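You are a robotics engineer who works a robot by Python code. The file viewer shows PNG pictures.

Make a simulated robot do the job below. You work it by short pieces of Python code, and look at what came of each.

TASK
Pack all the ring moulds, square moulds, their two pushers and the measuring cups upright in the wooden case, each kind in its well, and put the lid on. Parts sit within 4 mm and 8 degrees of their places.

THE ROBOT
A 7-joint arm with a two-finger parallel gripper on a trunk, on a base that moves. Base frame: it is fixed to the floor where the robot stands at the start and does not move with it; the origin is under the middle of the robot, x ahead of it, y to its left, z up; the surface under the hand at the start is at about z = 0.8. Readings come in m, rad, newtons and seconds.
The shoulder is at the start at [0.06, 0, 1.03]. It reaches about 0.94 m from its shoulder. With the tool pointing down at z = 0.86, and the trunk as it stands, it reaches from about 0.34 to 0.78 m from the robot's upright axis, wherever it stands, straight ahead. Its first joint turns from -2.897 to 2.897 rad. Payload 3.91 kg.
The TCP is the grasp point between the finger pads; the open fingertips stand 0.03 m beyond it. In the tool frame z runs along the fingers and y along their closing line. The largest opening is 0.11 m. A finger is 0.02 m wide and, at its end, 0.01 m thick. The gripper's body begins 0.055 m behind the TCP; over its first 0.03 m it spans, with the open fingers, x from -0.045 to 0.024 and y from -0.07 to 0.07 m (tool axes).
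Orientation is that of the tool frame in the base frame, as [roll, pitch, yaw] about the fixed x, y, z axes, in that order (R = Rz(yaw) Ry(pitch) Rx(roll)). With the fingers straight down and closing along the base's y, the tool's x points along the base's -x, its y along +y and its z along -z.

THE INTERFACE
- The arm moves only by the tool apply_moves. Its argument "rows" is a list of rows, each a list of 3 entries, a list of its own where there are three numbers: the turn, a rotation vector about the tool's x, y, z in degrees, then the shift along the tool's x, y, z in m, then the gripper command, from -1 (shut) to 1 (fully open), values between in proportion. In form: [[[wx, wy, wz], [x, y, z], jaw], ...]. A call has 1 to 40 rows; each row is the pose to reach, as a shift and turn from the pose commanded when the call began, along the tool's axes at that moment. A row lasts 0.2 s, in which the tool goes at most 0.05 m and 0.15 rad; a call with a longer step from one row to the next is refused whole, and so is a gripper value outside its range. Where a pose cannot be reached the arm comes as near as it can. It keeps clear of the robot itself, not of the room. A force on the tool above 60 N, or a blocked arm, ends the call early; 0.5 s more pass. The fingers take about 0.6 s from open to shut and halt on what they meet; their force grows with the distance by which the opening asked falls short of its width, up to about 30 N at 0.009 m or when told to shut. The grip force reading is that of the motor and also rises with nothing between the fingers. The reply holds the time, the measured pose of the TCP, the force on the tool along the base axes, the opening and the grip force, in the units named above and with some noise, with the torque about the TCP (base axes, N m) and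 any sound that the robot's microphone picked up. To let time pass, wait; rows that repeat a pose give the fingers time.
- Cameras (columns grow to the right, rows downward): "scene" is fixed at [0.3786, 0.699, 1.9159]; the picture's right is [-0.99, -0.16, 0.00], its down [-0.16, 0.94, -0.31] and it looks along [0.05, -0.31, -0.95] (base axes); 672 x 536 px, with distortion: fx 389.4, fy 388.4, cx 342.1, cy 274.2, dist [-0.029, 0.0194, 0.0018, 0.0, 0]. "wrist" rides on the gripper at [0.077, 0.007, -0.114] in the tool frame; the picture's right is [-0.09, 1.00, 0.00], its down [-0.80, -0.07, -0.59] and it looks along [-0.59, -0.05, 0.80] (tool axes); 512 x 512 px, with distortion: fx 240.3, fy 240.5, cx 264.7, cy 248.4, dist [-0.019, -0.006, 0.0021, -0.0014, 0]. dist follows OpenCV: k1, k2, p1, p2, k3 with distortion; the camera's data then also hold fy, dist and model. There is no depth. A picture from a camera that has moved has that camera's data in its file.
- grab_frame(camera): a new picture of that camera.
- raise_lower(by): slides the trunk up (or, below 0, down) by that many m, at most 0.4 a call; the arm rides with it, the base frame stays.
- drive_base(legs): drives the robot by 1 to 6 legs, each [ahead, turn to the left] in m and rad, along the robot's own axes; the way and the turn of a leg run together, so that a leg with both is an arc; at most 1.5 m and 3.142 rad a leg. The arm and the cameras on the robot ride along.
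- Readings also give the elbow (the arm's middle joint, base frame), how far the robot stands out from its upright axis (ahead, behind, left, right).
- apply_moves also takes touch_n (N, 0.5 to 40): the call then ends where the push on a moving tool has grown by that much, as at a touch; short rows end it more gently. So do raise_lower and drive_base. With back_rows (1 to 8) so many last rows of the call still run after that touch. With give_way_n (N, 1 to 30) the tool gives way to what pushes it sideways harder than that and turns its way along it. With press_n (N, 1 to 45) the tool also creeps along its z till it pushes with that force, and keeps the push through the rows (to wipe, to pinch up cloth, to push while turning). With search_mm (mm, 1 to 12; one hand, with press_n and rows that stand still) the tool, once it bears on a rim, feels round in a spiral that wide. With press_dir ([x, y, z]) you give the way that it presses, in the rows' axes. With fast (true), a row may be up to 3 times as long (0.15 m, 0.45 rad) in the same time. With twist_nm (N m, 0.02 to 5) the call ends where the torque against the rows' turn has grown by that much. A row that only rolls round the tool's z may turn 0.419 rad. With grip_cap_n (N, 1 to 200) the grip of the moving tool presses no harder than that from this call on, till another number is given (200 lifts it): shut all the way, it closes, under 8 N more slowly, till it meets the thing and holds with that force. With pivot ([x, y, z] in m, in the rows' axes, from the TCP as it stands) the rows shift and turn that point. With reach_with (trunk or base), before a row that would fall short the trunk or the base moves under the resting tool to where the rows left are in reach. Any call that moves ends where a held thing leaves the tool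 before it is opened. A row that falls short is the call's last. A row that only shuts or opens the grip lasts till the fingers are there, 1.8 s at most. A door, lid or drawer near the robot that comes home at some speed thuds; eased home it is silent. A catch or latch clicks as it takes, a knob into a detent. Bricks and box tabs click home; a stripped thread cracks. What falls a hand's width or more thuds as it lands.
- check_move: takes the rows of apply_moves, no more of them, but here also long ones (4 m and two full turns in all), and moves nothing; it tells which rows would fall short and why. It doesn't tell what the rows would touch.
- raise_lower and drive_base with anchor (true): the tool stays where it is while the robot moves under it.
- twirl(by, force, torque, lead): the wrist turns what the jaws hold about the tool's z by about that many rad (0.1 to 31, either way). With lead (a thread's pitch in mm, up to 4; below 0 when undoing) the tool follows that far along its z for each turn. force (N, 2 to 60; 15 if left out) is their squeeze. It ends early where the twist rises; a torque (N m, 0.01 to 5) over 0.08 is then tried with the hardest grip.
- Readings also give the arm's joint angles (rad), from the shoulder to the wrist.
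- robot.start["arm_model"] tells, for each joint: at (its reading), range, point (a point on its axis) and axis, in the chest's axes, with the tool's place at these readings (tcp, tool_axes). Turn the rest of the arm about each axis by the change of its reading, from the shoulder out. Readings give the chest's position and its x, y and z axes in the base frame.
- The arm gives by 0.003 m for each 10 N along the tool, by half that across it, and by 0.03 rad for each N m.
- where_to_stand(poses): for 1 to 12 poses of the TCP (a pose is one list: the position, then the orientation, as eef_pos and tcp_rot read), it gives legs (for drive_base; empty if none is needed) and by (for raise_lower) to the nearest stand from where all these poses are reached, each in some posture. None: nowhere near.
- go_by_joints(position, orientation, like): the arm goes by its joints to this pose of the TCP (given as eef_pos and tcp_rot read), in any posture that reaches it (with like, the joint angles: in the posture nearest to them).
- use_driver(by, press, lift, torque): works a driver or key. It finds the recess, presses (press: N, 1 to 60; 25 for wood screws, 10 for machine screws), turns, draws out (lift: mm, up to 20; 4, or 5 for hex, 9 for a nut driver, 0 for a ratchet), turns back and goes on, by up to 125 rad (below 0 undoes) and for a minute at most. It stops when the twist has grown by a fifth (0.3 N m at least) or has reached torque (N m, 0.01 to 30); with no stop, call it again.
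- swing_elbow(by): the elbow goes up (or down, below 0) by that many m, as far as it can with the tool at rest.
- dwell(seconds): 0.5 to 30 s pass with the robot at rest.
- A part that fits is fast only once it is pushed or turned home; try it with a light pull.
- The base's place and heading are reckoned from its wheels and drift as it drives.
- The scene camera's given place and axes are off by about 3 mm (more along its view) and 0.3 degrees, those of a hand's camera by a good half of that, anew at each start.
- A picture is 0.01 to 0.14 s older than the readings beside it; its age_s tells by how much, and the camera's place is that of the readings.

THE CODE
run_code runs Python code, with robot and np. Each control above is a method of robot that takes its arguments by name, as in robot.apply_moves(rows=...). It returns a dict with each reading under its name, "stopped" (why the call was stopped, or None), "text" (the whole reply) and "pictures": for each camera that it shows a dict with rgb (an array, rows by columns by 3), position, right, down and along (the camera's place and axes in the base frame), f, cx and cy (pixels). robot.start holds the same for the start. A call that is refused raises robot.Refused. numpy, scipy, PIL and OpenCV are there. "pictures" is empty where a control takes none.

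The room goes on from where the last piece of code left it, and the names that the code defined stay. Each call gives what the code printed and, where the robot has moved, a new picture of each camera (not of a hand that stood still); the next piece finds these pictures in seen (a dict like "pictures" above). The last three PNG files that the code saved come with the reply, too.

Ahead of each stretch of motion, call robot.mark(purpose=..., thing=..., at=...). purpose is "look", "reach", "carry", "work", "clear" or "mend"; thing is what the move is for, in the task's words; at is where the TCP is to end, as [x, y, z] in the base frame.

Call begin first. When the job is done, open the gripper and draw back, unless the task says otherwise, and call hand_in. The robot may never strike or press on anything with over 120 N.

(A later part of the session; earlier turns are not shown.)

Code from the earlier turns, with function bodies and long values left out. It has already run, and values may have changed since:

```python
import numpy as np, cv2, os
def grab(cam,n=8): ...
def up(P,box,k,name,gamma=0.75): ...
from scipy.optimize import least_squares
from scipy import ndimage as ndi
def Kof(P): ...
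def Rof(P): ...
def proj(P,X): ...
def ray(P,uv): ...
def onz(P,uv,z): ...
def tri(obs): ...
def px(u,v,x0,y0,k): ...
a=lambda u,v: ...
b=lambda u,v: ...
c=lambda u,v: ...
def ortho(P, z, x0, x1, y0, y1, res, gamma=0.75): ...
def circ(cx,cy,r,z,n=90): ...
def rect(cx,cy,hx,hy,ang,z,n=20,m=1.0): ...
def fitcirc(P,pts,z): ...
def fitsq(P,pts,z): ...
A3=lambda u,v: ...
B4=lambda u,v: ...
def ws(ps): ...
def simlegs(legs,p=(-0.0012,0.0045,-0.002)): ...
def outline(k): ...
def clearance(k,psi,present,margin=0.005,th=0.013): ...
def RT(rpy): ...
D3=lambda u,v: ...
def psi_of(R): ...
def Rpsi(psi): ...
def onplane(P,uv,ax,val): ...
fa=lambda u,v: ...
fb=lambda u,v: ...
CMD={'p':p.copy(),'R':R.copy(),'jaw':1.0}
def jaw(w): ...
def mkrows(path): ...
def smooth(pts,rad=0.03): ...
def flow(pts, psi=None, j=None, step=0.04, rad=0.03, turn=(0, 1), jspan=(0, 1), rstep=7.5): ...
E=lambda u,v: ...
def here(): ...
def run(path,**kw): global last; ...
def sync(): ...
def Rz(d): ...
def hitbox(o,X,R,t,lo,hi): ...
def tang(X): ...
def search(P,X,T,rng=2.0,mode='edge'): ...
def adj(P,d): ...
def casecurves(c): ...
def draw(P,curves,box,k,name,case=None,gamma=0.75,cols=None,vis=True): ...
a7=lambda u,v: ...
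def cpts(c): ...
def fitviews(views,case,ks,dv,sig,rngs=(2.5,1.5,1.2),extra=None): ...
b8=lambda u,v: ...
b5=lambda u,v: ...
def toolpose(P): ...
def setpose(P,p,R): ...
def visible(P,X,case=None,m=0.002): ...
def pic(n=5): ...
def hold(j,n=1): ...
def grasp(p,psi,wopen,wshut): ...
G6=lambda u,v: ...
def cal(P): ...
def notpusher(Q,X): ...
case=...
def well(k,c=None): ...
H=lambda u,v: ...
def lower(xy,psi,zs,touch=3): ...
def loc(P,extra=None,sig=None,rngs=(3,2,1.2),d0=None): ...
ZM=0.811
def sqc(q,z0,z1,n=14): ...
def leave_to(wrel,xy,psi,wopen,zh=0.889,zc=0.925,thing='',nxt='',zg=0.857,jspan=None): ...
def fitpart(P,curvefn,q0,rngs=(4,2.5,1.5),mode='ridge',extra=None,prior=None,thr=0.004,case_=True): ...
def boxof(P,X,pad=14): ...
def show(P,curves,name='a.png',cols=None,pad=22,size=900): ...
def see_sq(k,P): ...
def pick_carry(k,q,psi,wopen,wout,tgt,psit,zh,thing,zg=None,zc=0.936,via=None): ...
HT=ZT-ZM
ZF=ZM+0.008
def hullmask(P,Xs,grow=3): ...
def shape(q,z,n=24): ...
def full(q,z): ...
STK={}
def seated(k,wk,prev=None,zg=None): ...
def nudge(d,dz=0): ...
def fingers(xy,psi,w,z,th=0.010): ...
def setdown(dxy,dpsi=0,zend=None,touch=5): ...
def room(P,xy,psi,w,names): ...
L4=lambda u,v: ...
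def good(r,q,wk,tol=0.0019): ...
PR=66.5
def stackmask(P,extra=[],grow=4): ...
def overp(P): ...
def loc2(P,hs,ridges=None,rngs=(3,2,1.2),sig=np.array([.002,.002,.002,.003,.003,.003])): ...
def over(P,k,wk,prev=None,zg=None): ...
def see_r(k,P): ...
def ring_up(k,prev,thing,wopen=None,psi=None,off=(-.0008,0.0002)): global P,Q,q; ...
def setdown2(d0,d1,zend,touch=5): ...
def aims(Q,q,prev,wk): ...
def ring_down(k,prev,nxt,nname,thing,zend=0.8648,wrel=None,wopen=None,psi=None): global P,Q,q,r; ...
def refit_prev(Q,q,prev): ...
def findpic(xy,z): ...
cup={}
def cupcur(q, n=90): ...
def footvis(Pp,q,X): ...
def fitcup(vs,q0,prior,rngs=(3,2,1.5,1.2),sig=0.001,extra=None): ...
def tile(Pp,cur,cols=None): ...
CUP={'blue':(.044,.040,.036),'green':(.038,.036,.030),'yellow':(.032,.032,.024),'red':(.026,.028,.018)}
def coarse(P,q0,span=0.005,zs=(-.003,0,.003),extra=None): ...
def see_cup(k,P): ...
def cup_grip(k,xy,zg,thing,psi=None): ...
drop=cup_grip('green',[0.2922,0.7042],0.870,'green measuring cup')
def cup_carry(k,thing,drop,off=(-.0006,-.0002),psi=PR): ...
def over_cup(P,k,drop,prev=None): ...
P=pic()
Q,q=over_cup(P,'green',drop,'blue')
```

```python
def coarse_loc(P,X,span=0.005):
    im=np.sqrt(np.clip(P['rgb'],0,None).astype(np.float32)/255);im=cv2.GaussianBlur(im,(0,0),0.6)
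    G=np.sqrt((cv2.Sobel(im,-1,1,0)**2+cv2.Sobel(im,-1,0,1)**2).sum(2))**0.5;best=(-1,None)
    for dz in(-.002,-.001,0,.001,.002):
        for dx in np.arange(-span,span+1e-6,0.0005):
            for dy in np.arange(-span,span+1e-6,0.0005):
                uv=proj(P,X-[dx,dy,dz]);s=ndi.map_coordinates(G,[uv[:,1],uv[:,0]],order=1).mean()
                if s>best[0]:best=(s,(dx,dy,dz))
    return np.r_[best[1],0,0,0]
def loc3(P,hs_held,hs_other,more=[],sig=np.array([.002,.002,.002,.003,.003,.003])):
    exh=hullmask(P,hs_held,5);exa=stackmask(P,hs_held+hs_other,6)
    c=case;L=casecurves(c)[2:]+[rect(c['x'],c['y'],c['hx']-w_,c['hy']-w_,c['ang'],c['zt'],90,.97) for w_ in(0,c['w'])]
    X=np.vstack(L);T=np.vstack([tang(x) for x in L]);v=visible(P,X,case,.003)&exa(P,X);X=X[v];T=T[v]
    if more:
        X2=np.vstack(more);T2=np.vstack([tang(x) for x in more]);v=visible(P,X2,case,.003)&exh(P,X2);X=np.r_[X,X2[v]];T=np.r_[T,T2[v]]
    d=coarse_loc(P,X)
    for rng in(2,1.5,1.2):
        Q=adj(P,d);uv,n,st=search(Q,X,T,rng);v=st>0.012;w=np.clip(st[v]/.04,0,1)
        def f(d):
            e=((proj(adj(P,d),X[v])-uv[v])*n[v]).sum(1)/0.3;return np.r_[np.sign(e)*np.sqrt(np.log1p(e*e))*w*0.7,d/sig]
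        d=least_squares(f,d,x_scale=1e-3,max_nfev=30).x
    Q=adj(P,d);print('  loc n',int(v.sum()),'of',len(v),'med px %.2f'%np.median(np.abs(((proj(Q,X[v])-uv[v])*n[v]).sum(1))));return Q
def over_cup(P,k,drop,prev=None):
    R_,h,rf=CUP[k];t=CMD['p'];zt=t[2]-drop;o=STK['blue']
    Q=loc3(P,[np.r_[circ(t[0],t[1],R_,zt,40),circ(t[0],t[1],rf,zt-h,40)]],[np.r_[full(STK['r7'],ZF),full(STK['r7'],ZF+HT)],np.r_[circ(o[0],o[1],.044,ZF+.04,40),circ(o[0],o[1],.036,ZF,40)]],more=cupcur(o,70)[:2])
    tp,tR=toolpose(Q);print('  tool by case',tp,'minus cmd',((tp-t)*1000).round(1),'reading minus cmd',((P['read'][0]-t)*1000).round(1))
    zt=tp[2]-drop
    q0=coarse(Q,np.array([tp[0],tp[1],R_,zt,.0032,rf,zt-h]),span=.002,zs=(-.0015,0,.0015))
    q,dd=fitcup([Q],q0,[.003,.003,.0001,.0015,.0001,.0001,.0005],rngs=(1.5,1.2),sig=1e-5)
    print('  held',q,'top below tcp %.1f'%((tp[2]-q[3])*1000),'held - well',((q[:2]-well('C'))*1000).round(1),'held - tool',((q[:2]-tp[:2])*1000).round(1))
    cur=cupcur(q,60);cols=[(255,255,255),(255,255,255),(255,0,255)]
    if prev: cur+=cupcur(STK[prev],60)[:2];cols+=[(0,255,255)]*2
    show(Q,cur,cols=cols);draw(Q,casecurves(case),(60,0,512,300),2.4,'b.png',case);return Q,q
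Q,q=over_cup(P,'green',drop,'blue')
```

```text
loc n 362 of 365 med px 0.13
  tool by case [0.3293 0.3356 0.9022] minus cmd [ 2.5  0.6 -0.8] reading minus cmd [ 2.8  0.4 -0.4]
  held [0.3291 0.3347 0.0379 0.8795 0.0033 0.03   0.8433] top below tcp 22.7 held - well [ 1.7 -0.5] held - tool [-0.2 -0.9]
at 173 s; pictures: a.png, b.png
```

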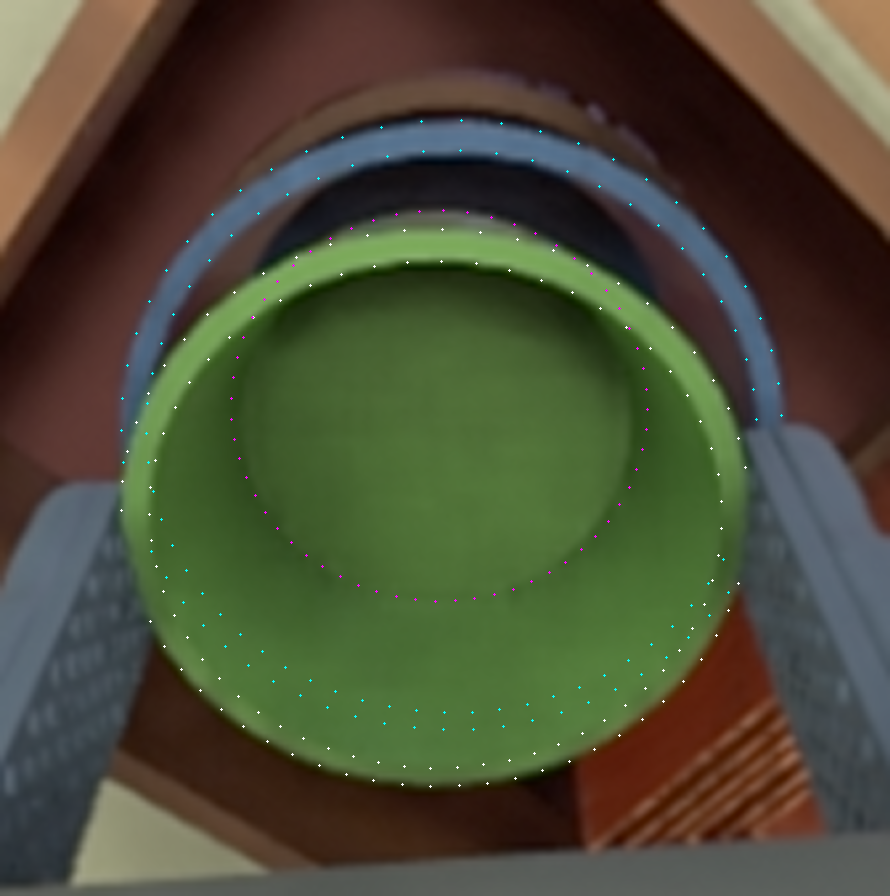

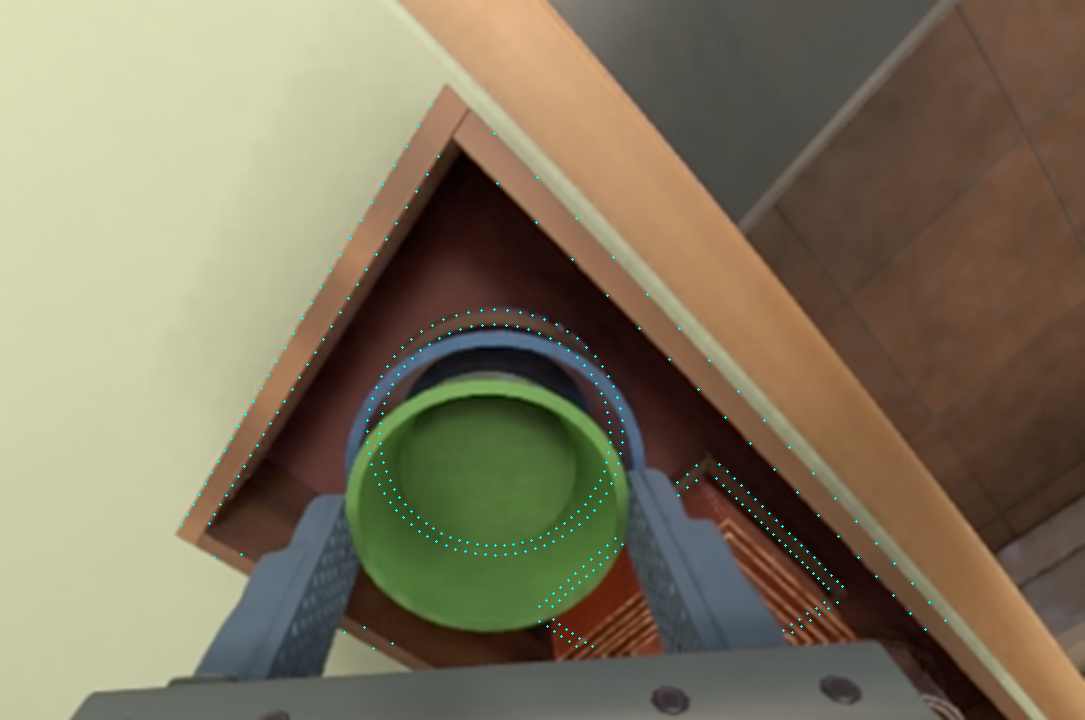

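```python
def cup_lower(d0,d1,zs,touch=3):
    p=CMD['p'].copy();psi=psi_of(CMD['R'])
    path=[(np.array([*(p[:2]+d0+(d1-d0)*min(i/3,1)),z]),psi,CMD['jaw']) for i,z in enumerate(zs)]
    r=run(path,touch_n=touch)
    if r['stopped']: CMD['p'][:2]=path[-1][0][:2]
    return r
d0,d1=aims(Q,q,None,'C')
r=cup_lower(d0,(d0+2*d1)/3,[0.8985,0.894,0.891,0.8895,0.8882,0.887])
P=pic(4);Q,q=over_cup(P,'green',0.023,'blue');os.remove('b.png')
```

```text
aims mm [-1.1  0.6] [-0.1  0.8]
t=174.4 tcp [0.3285 0.3354 0.8904] err_mm [ 2.2 -0.4  3.4] rot_err [-0.13  0.11 -0.13] F=[0.1, 0.4, 0.3] w=0.0741 g=18.1 stop=stopped in row 6: the force on the tool changed by as much as was asked; the commanded pose now lies on the row's line, as far along as the tool got
   ["stopped in row 6: the force on the tool changed by as much as was asked; the commanded pose now lies on the row's line, as far along as the tool got"]
  loc n 343 of 343 med px 0.18
  tool by case [0.3284 0.3365 0.8902] minus cmd [ 2.1  0.7 -0.2] reading minus cmd [ 2.2 -0.4  0. ]
  held [0.3281 0.3355 0.0379 0.8675 0.0033 0.03   0.831 ] top below tcp 22.7 held - well [0.8 0.3] held - tool [-0.2 -1. ]
at 174 s; pictures: scene, wrist, a.png
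```

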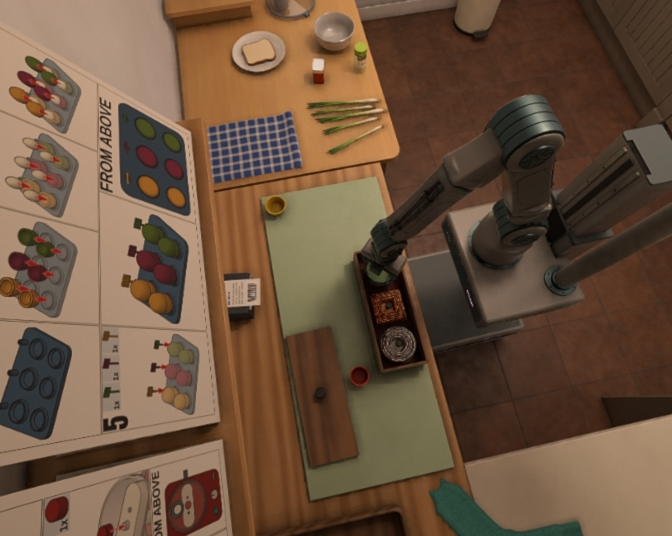

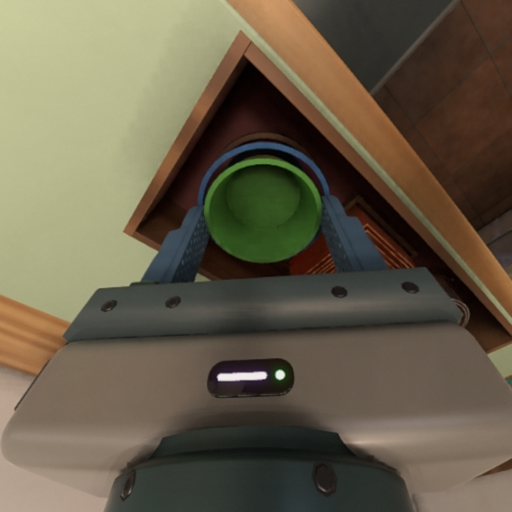

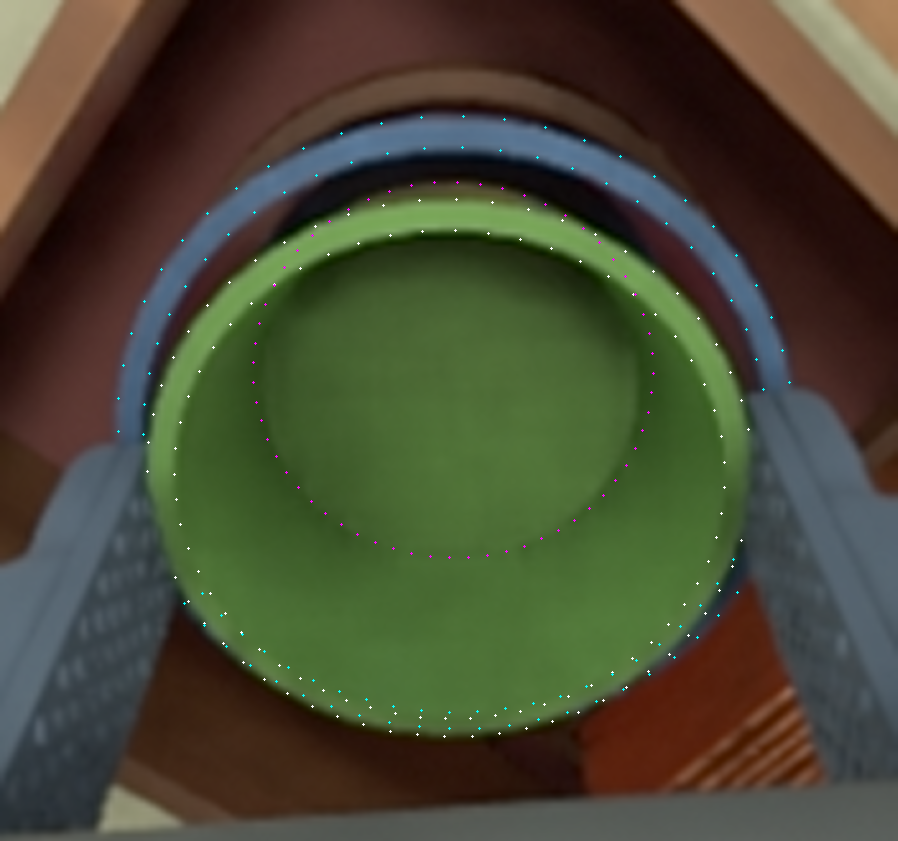

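```python
CMD['p'][2]=0.8900
def cup_release(k,thing):
    global P,Q
    R_,h,rf=CUP[k];p=CMD['p']
    robot.mark(purpose="clear",thing=thing,at=[float(p[0]),float(p[1]),0.927])
    run(hold(jaw(2*R_+0.008)))
    P=pic(5);o=STK['blue']
    Q=loc3(P,[],[np.r_[full(STK['r7'],ZF),full(STK['r7'],ZF+HT)],np.r_[circ(o[0],o[1],.044,ZF+.04,40),circ(o[0],o[1],.036,ZF,40)]]) if False else None
    Q=loc3(P,[circ(o[0],o[1],.01,0.86,10)],[np.r_[full(STK['r7'],ZF),full(STK['r7'],ZF+HT)],np.r_[circ(o[0],o[1],.044,ZF+.04,40),circ(o[0],o[1],.036,ZF,40)]])
    cur=[]
    for kk in CUP:
        R2,h2,rf2=CUP[kk];o=STK.get(kk,np.r_[well('C'),0,0.858])
        q0=np.array([o[0],o[1],R2,o[3],.0032,rf2,o[3]-h2]);q0=coarse(Q,q0,span=.002,zs=(-.002,-.001,0,.001))
        q,_=fitcup([Q],q0,[.003,.003,.0001,.0015,.0001,.0001,.0005],rngs=(1.2,1.0),sig=1e-5,extra=lambda P_,X:X[:,2]>0.85);STK[kk]=q;cur+=cupcur(q,50)[:2]
        print(' ',kk,'off mm',((q[:2]-well('C'))*1000).round(1),'top',round(q[3],4))
        if kk==k:break
    show(Q,cur,cols=[(255,255,255)]*8)
cup_release('green','green measuring cup')
```

```text
t=175.0 tcp [0.328  0.3359 0.8906] err_mm [1.7 0.1 0.6] rot_err [-0.26  0.03 -0.09] F=[0.5, -0.7, -0.1] w=0.0843 g=0.0 stop=None
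   ['mean force: [-0.4, -0.28, 0.33]']
  loc n 297 of 297 med px 0.07
  blue off mm [-0.3  0.2] top 0.861
  green off mm [0.7 0.8] top 0.8607
at 175 s; pictures: scene, wrist, a.png
```

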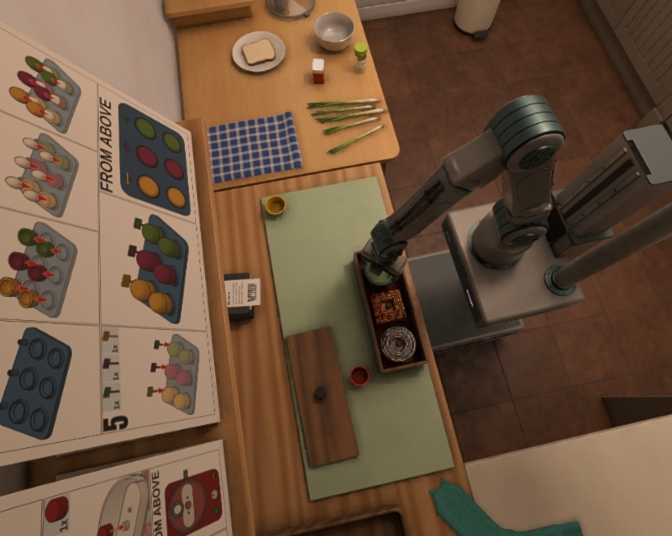

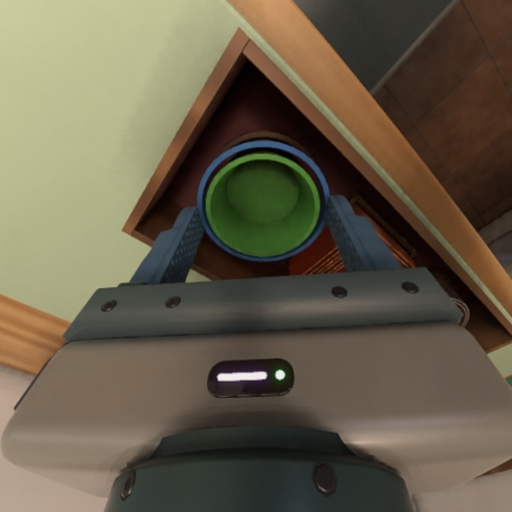

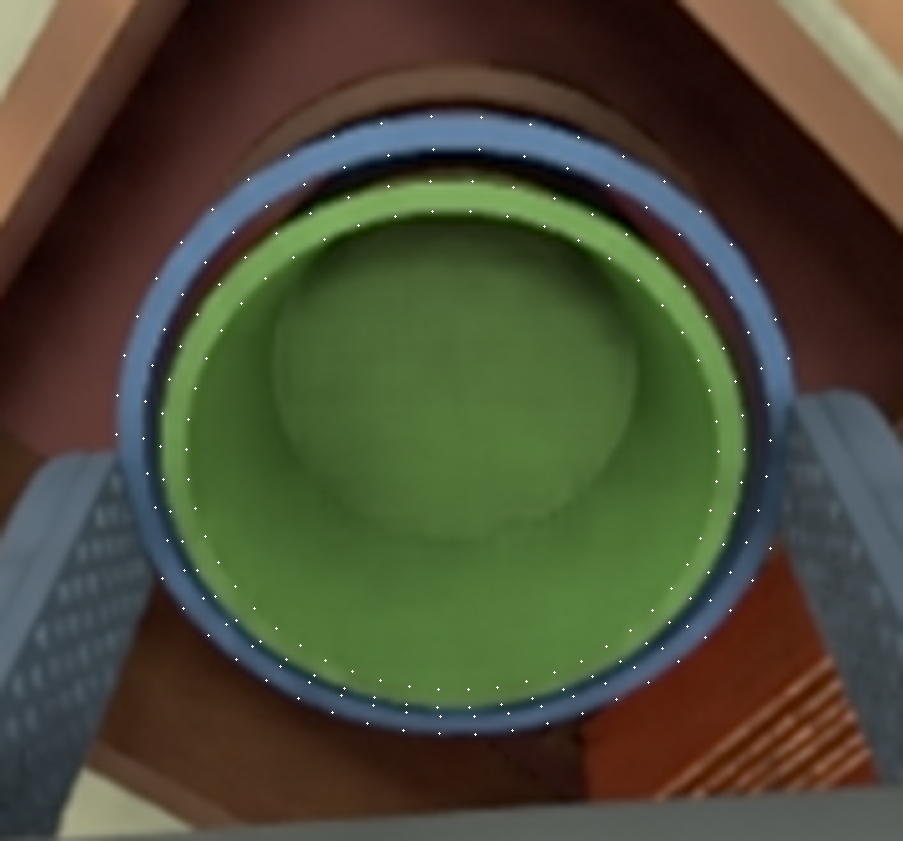

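```python
def go_to(xy,psi,wopen,zh,zg,nxt,zc=0.927):
    p=CMD['p'].copy()
    robot.mark(purpose="reach",thing=nxt,at=[float(xy[0]),float(xy[1]),zg])
    L=(zc-p[2])+np.linalg.norm(xy-p[:2])+(zc-zh);f0=min(max(0.907-p[2],0.005)/L+0.03,0.6)
    return run(flow([[p[0],p[1],zc],[*xy,zc],[*xy,zh]],psi=psi,j=jaw(wopen),turn=(f0,0.93),jspan=(f0,0.85),rad=0.02))
go_to(cup['yellow'][:2],PR,0.079,0.885,0.8675,'yellow measuring cup')
P=pic();q=see_cup('yellow',P)
```

```text
t=178.1 tcp [0.6752 0.171  0.8849] err_mm [ 0.5  0.2 -0.1] rot_err [ 0.03  0.35 -0.01] F=[-0.1, 0.4, 0.1] w=0.0799 g=0.0 stop=None
  yellow [0.6732 0.171  0.032  0.8428 0.0032 0.024  0.811 ] shift [-1.5  0.1] dz top -0.2
at 178 s; pictures: scene, wrist, a.png
```

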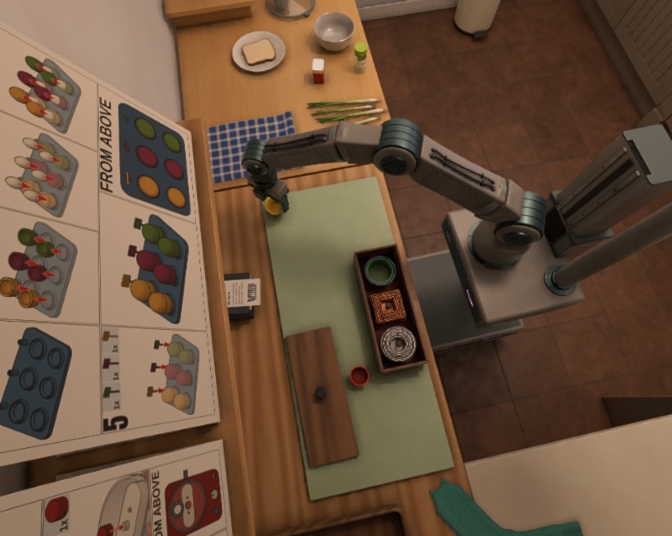

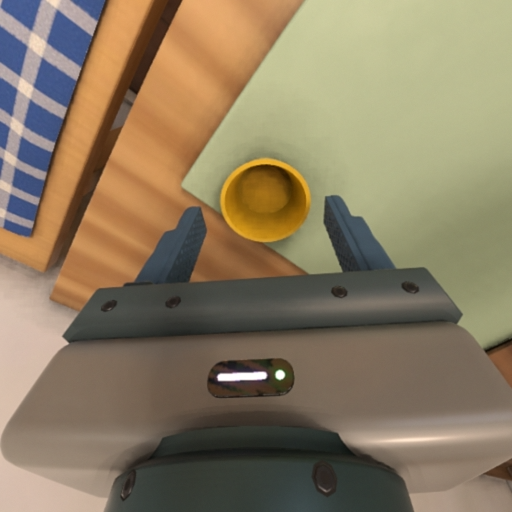

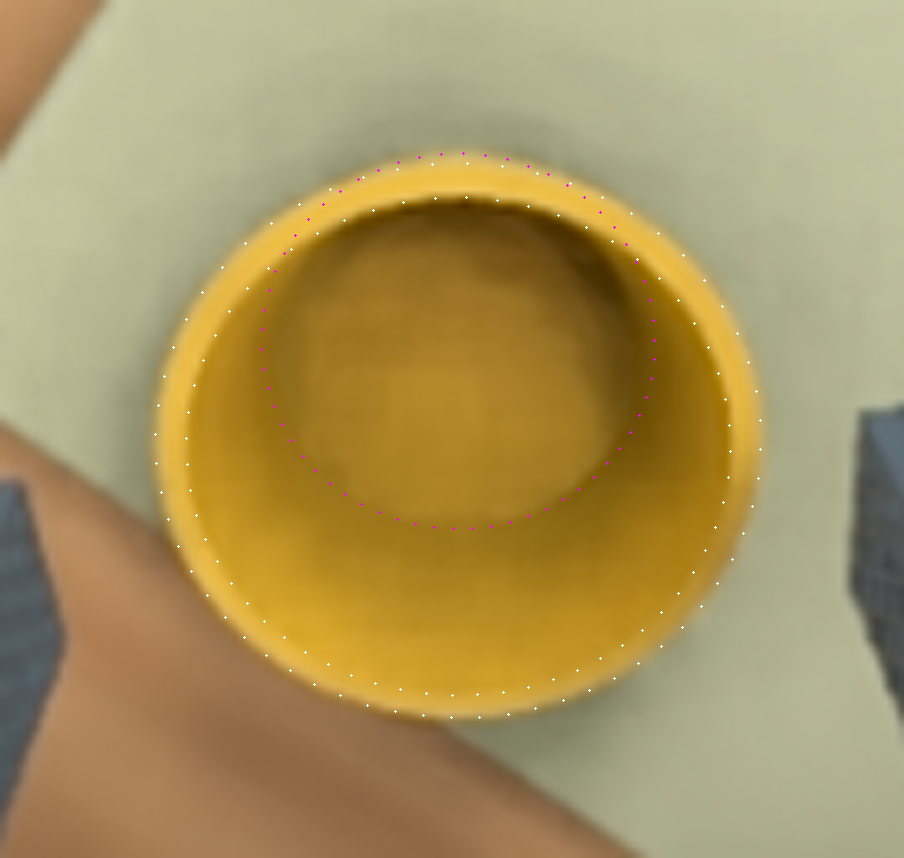

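```python
cup['yellow']=q
drop=cup_grip('yellow',[0.6735,0.171],0.8668,'yellow measuring cup');os.replace('a.png','c.png')
if drop<0.0262 and abs(last['grip_width']-0.0622)<0.0015 and last['grasp_force']>12:
    r=cup_carry('yellow','yellow measuring cup',drop,off=(-.0012,0))
    P=pic();Q,q=over_cup(P,'yellow',drop,'green');os.remove('b.png')
```

```text
t=179.0 tcp [0.6736 0.1726 0.8705] err_mm [0.1 1.6 3.7] rot_err [ 0.12 -0.09 -0.18] F=[2.4, 1.5, 5.8] w=0.062 g=18.0 stop=None
  top below tcp 27.7 held - tool [-0.  -0.4]
at 179 s; pictures: scene, wrist, c.png
```

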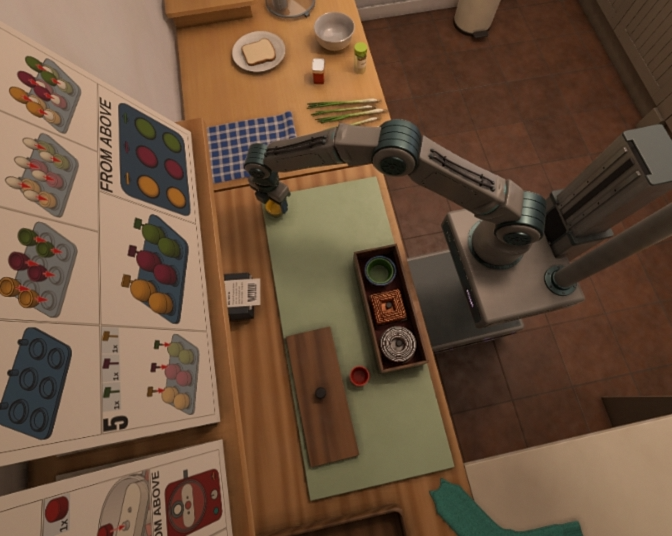

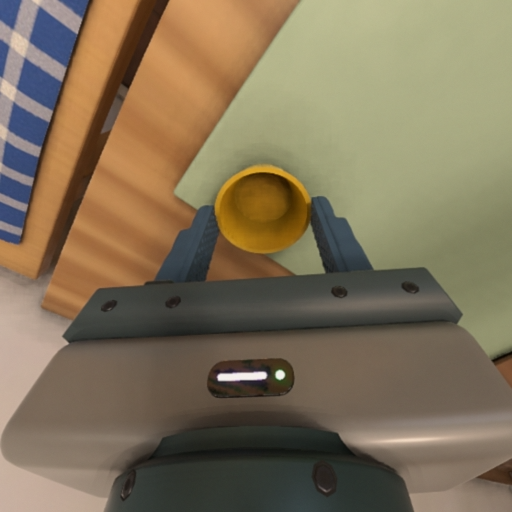

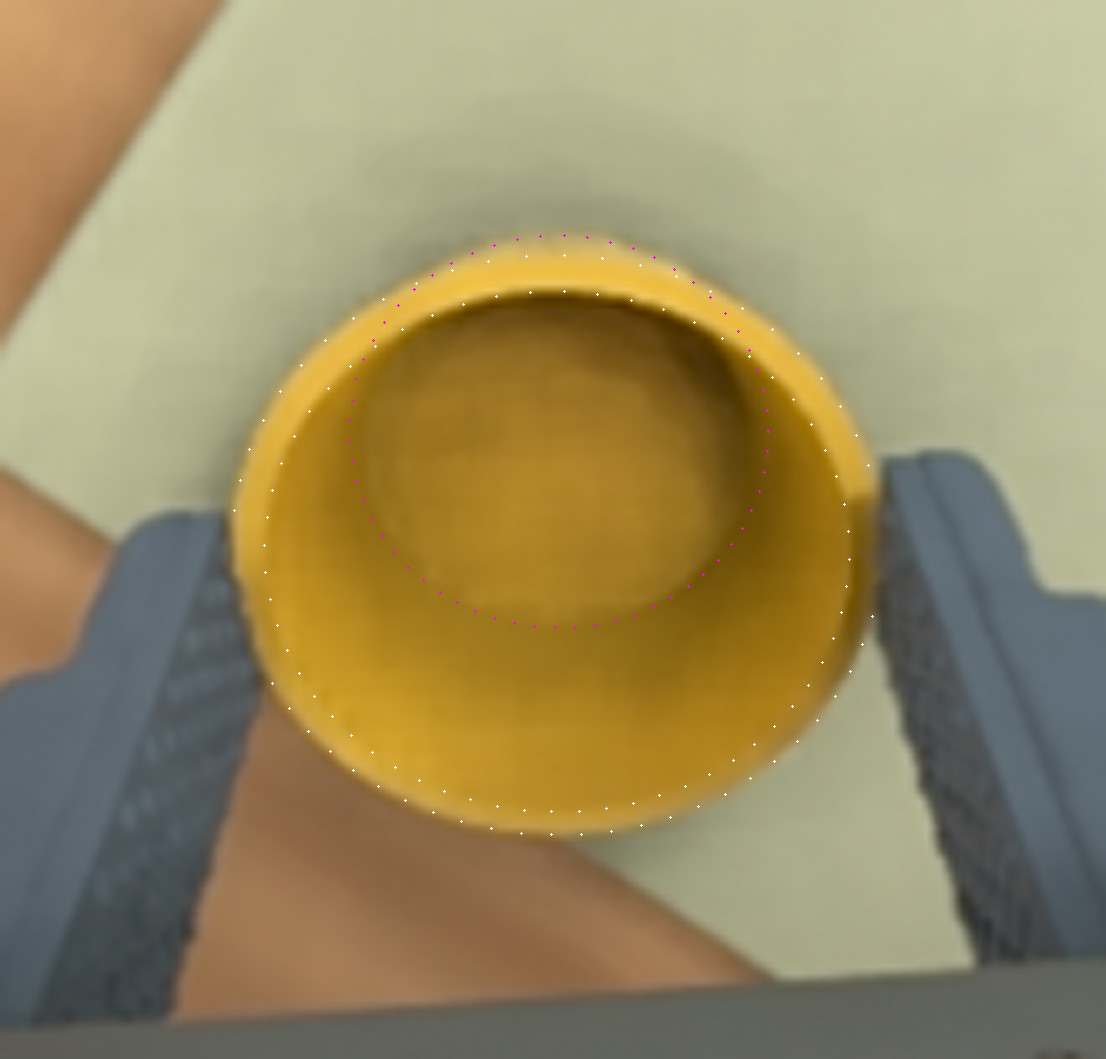

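```python
def check_cup(k):
    R_,h,rf=CUP[k];P=pic(4);t=CMD['p']
    q0=coarse(P,np.array([t[0],t[1],R_,ZM+h,.0032,rf,ZM]),span=.003,zs=(-.003,-.0015,0,.0015,.003))
    q,dd=fitcup([P],q0,[.004,.004,.0001,.002,.0001,.0003,.002],rngs=(1.5,1.2),sig=1e-5)
    print('  top below tcp %.1f'%((t[2]-q[3])*1000),'held - tool',((q[:2]-t[:2])*1000).round(1))
    show(P,cupcur(q,60),'c.png',cols=[(255,255,255),(255,255,255),(255,0,255)],pad=34);return t[2]-q[3]
robot.mark(purpose="mend",thing="yellow measuring cup",at=[0.6735,0.171,0.866])
p=np.array([0.6735,0.171,0.866])
r=run([(CMD['p'].copy(),PR,jaw(0.070)),(p,PR,jaw(0.070)),(p,PR,jaw(0.070)),(p,PR,jaw(0.0565))])
drop=check_cup('yellow')
if drop<0.0262 and abs(last['grip_width']-0.0622)<0.0015 and last['grasp_force']>12:
    r=cup_carry('yellow','yellow measuring cup',drop,off=(-.0012,0))
    P=pic();Q,q=over_cup(P,'yellow',drop,'green');os.remove('b.png')
```

```text
t=180.7 tcp [0.674  0.1712 0.8654] err_mm [ 0.5  0.2 -0.6] rot_err [ 0.17  0.24 -0.2 ] F=[0.1, 0.1, 0.2] w=0.062 g=18.0 stop=None
   ['mean force: [-0.32, -0.1, 0.42]']
  top below tcp 22.7 held - tool [0.4 0.5]
t=184.6 tcp [0.327  0.3358 0.9034] err_mm [0.9 0.5 0.4] rot_err [ 0.11  0.14 -0.05] F=[1.3, -0.2, 0.2] w=0.062 g=18.0 stop=None
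  loc n 375 of 375 med px 0.08
  tool by case [0.3262 0.3358 0.903 ] minus cmd [0.1 0.6 0. ] reading minus cmd [0.9 0.5 0.4]
  held [0.3261 0.3356 0.0319 0.8819 0.0033 0.024  0.8496] top below tcp 21.2 held - well [-1.2  0.4] held - tool [-0.1 -0.1]
at 185 s; pictures: scene, wrist, c.png, a.png
```

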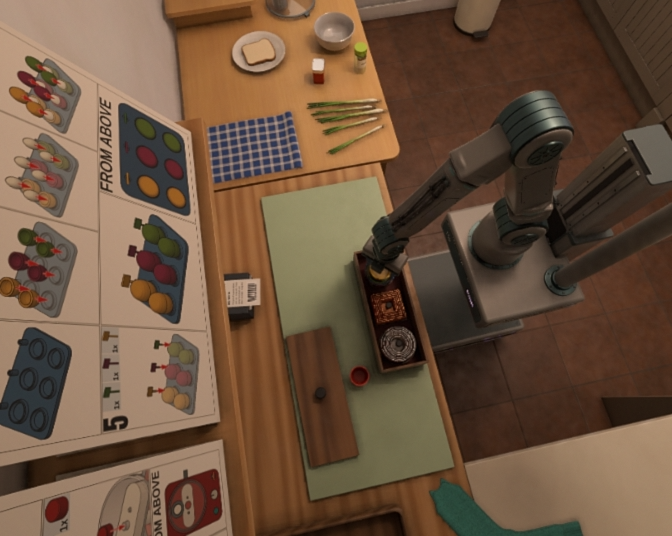

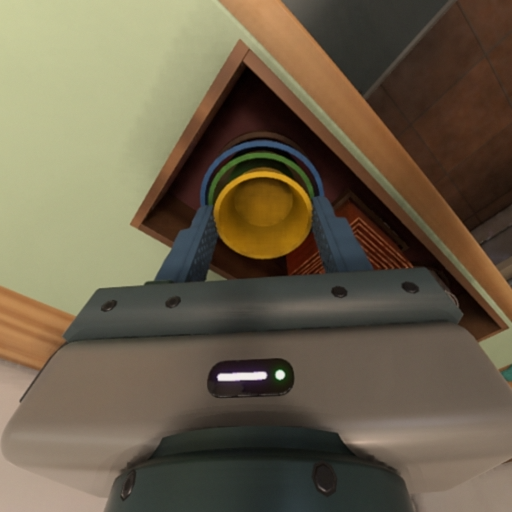

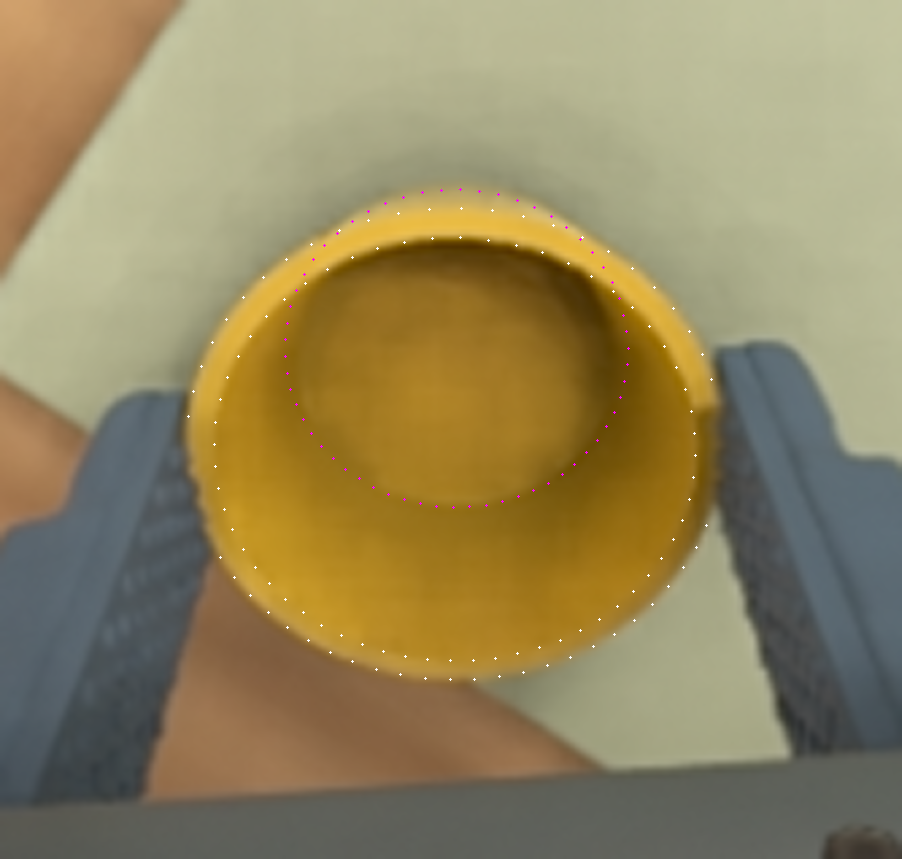

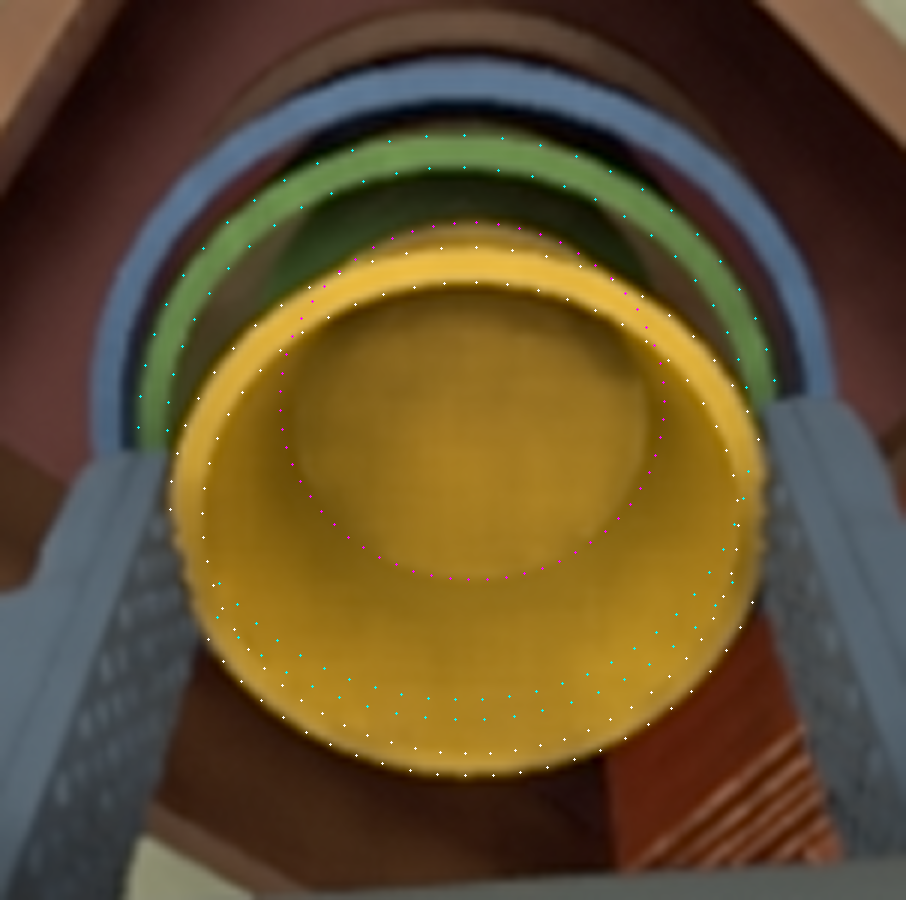

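```python
d0,d1=aims(Q,q,'green','C')
r=cup_lower(d0,(d0+d1)/2,[0.8985,0.8942,0.8918,0.8905,0.8897])
P=pic(4);Q,q=over_cup(P,'yellow',0.0215,'green');os.remove('b.png');os.replace('a.png','c.png')
if np.linalg.norm(q[:2]-well('C'))<0.0016 and toolpose(Q)[0][2]<0.8925: cup_release('yellow','yellow measuring cup')
```

```text
aims mm [1.5 0.3] [0.6 0.1]
t=185.8 tcp [0.3278 0.3342 0.8904] err_mm [ 0.6 -1.3  0.7] rot_err [-0.01  0.19 -0.14] F=[-0.9, -0.5, -0.5] w=0.062 g=18.1 stop=None
  loc n 369 of 373 med px 0.08
  tool by case [0.3282 0.3364 0.8911] minus cmd [1.1 0.9 1.4] reading minus cmd [ 0.6 -1.3  0.7]
  held [0.3282 0.3363 0.0319 0.8698 0.0034 0.024  0.8374] top below tcp 21.3 held - well [0.9 1.1] held - tool [-0.1 -0.1]
t=186.4 tcp [0.3277 0.3343 0.8904] err_mm [ 0.5 -1.2  0.7] rot_err [-0.02  0.18 -0.14] F=[-0.7, -0.4, -0.8] w=0.0723 g=0.0 stop=None
   ['mean force: [-0.04, -0.17, 0.1]']
  loc n 301 of 301 med px 0.08
  blue off mm [-0.4  0.2] top 0.8605
  green off mm [0.7 0.8] top 0.8602
  yellow off mm [0.9 1.2] top 0.8605
at 186 s; pictures: scene, wrist, c.png, a.png
```

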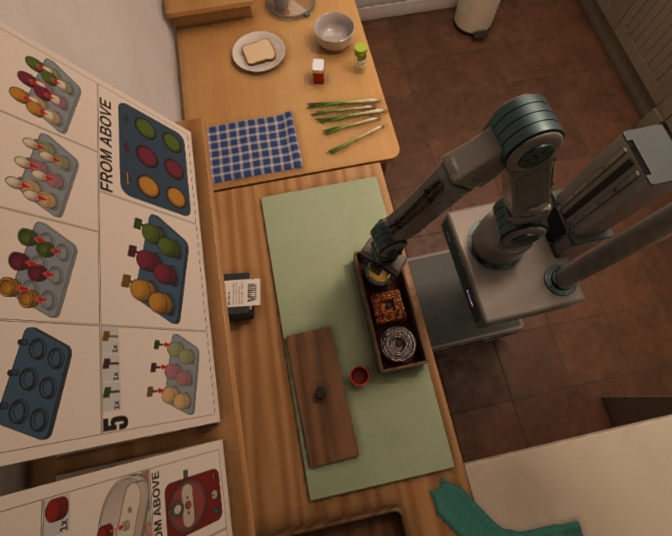

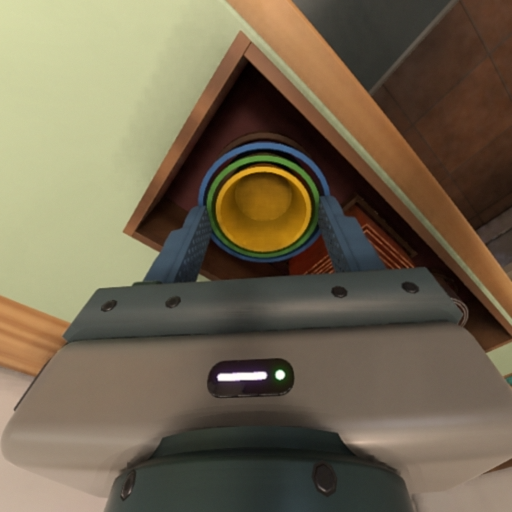

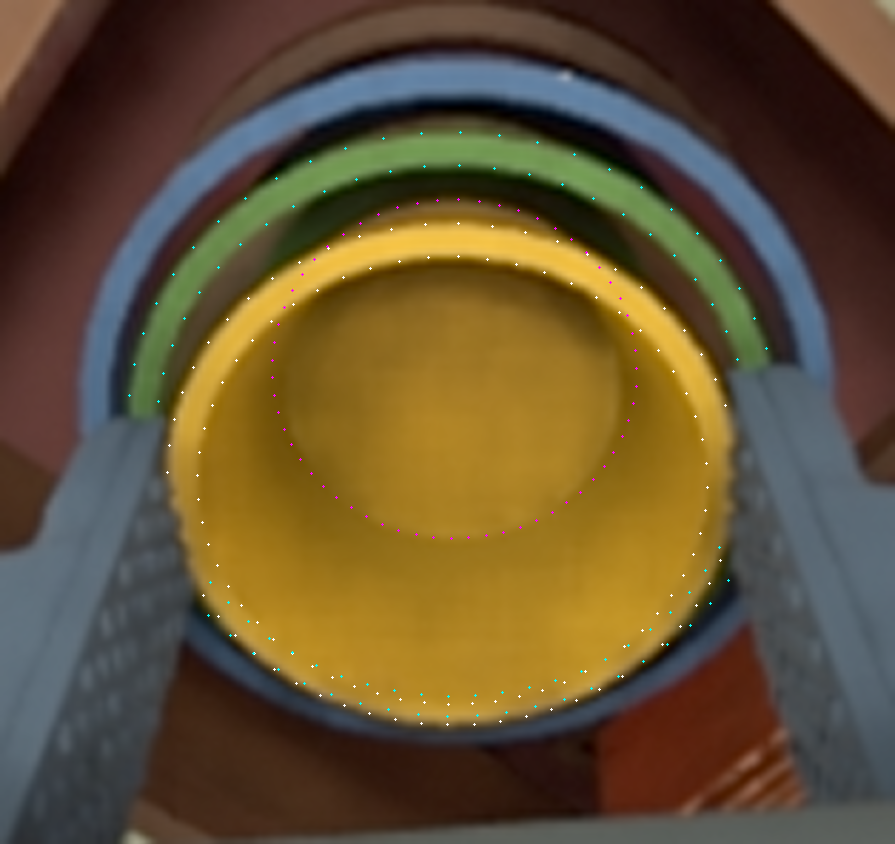

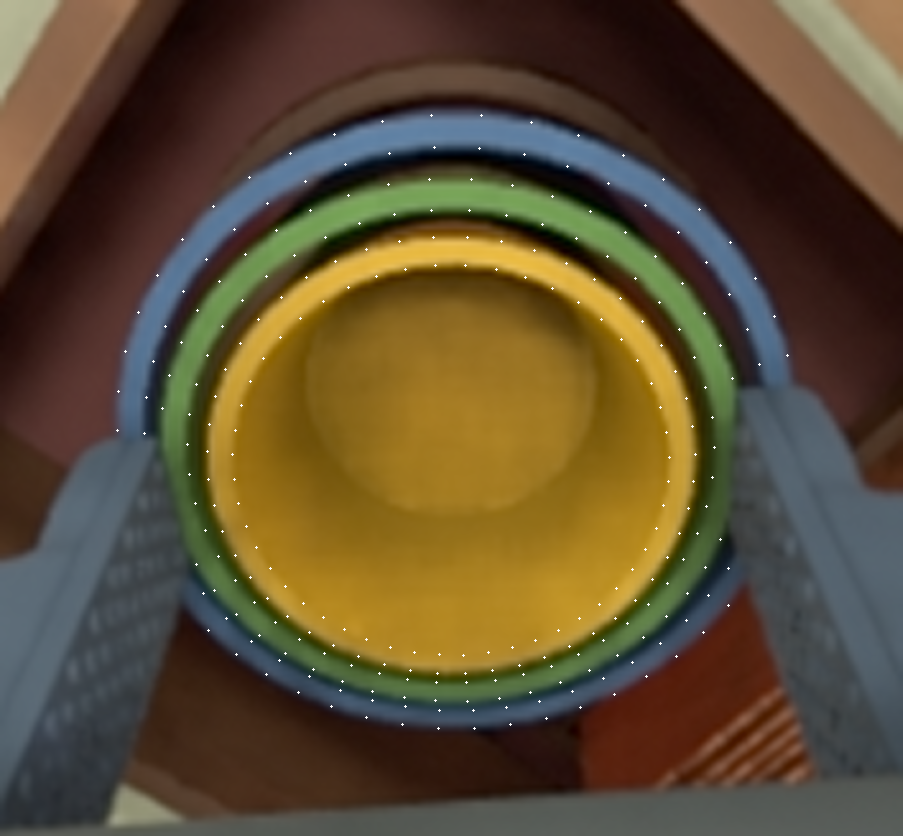

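```python
go_to(np.array([0.3395,0.6328]),PR,0.066,0.881,0.8632,'red measuring cup (smallest)')
P=pic();q=see_cup('red',P);P_red=P
```

```text
t=189.0 tcp [0.3406 0.6353 0.8822] err_mm [1.1 2.5 1.2] rot_err [-0.17  0.27 -0.12] F=[-0.5, -0.3, -0.1] w=0.0667 g=0.0 stop=None
  red [0.3383 0.6301 0.026  0.838  0.0032 0.018  0.811 ] shift [-0.8 -2.2] dz top -1.0
at 189 s; pictures: scene, wrist, a.png
```

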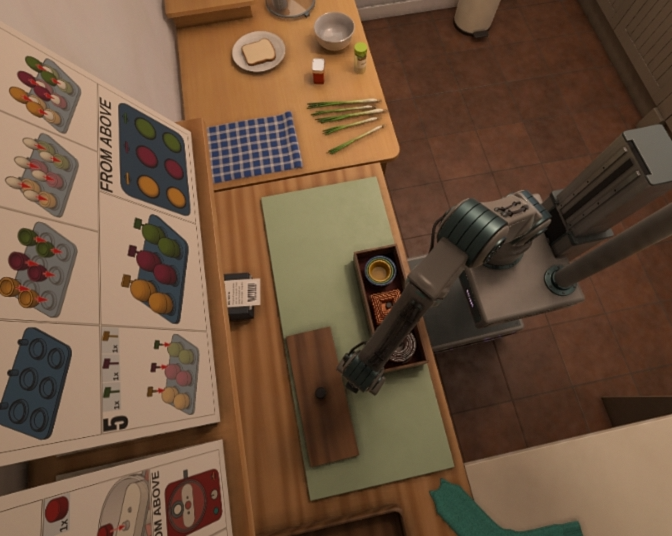

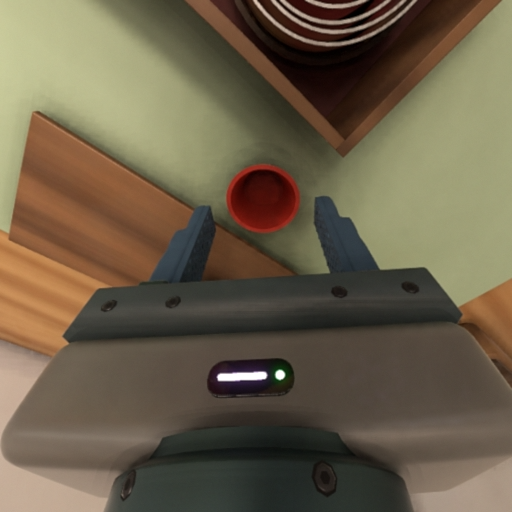

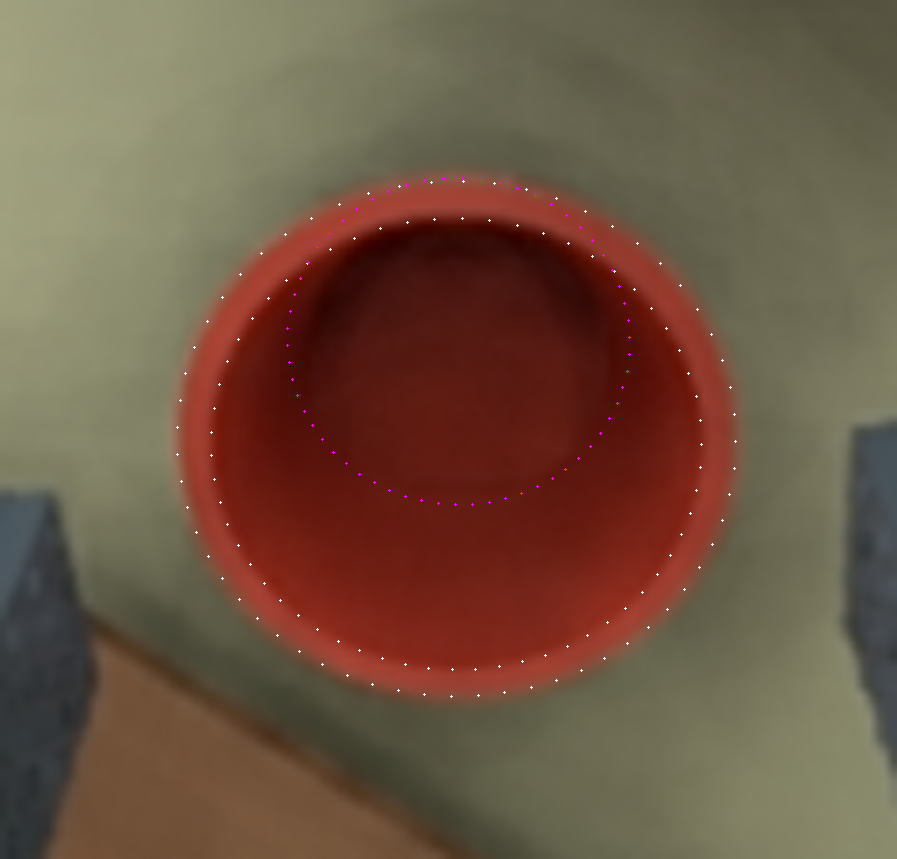

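```python
cup['red']=q
p=np.array([0.3387,0.6312,0.8625])
robot.mark(purpose="reach",thing="red measuring cup (smallest)",at=p.tolist())
r=run([(p+[0,0,0.007],PR,jaw(.066)),(p+[0,0,0.001],PR,jaw(.066)),(p,PR,jaw(.063)),(p,PR,jaw(0.0445))])
drop=check_cup('red')
if drop<0.0262 and abs(last['grip_width']-0.0503)<0.0015 and last['grasp_force']>12:
    r=cup_carry('red','red measuring cup (smallest)',drop,off=(-.0008,-.0003))
    P=pic();Q,q=over_cup(P,'red',drop,'yellow');os.remove('b.png')
```

```text
t=190.5 tcp [0.3392 0.6323 0.8648] err_mm [0.5 1.1 2.3] rot_err [-0.12  0.01 -0.09] F=[-0.2, 0.0, 0.9] w=0.0505 g=19.0 stop=None
  top below tcp 24.7 held - tool [0.2 0.3]
t=193.8 tcp [0.3262 0.3341 0.9029] err_mm [-0.3 -0.9 -0.1] rot_err [-0.11  0.05 -0.16] F=[-0.1, 0.3, -0.2] w=0.0505 g=19.4 stop=None
  loc n 375 of 379 med px 0.08
  tool by case [0.3277 0.3356 0.9034] minus cmd [1.1 0.6 0.4] reading minus cmd [-0.3 -0.9 -0.1]
  held [0.3276 0.335  0.026  0.8802 0.0033 0.018  0.852 ] top below tcp 23.1 held - well [ 0.3 -0.2] held - tool [-0.1 -0.6]
at 194 s; pictures: scene, wrist, c.png, a.png
```

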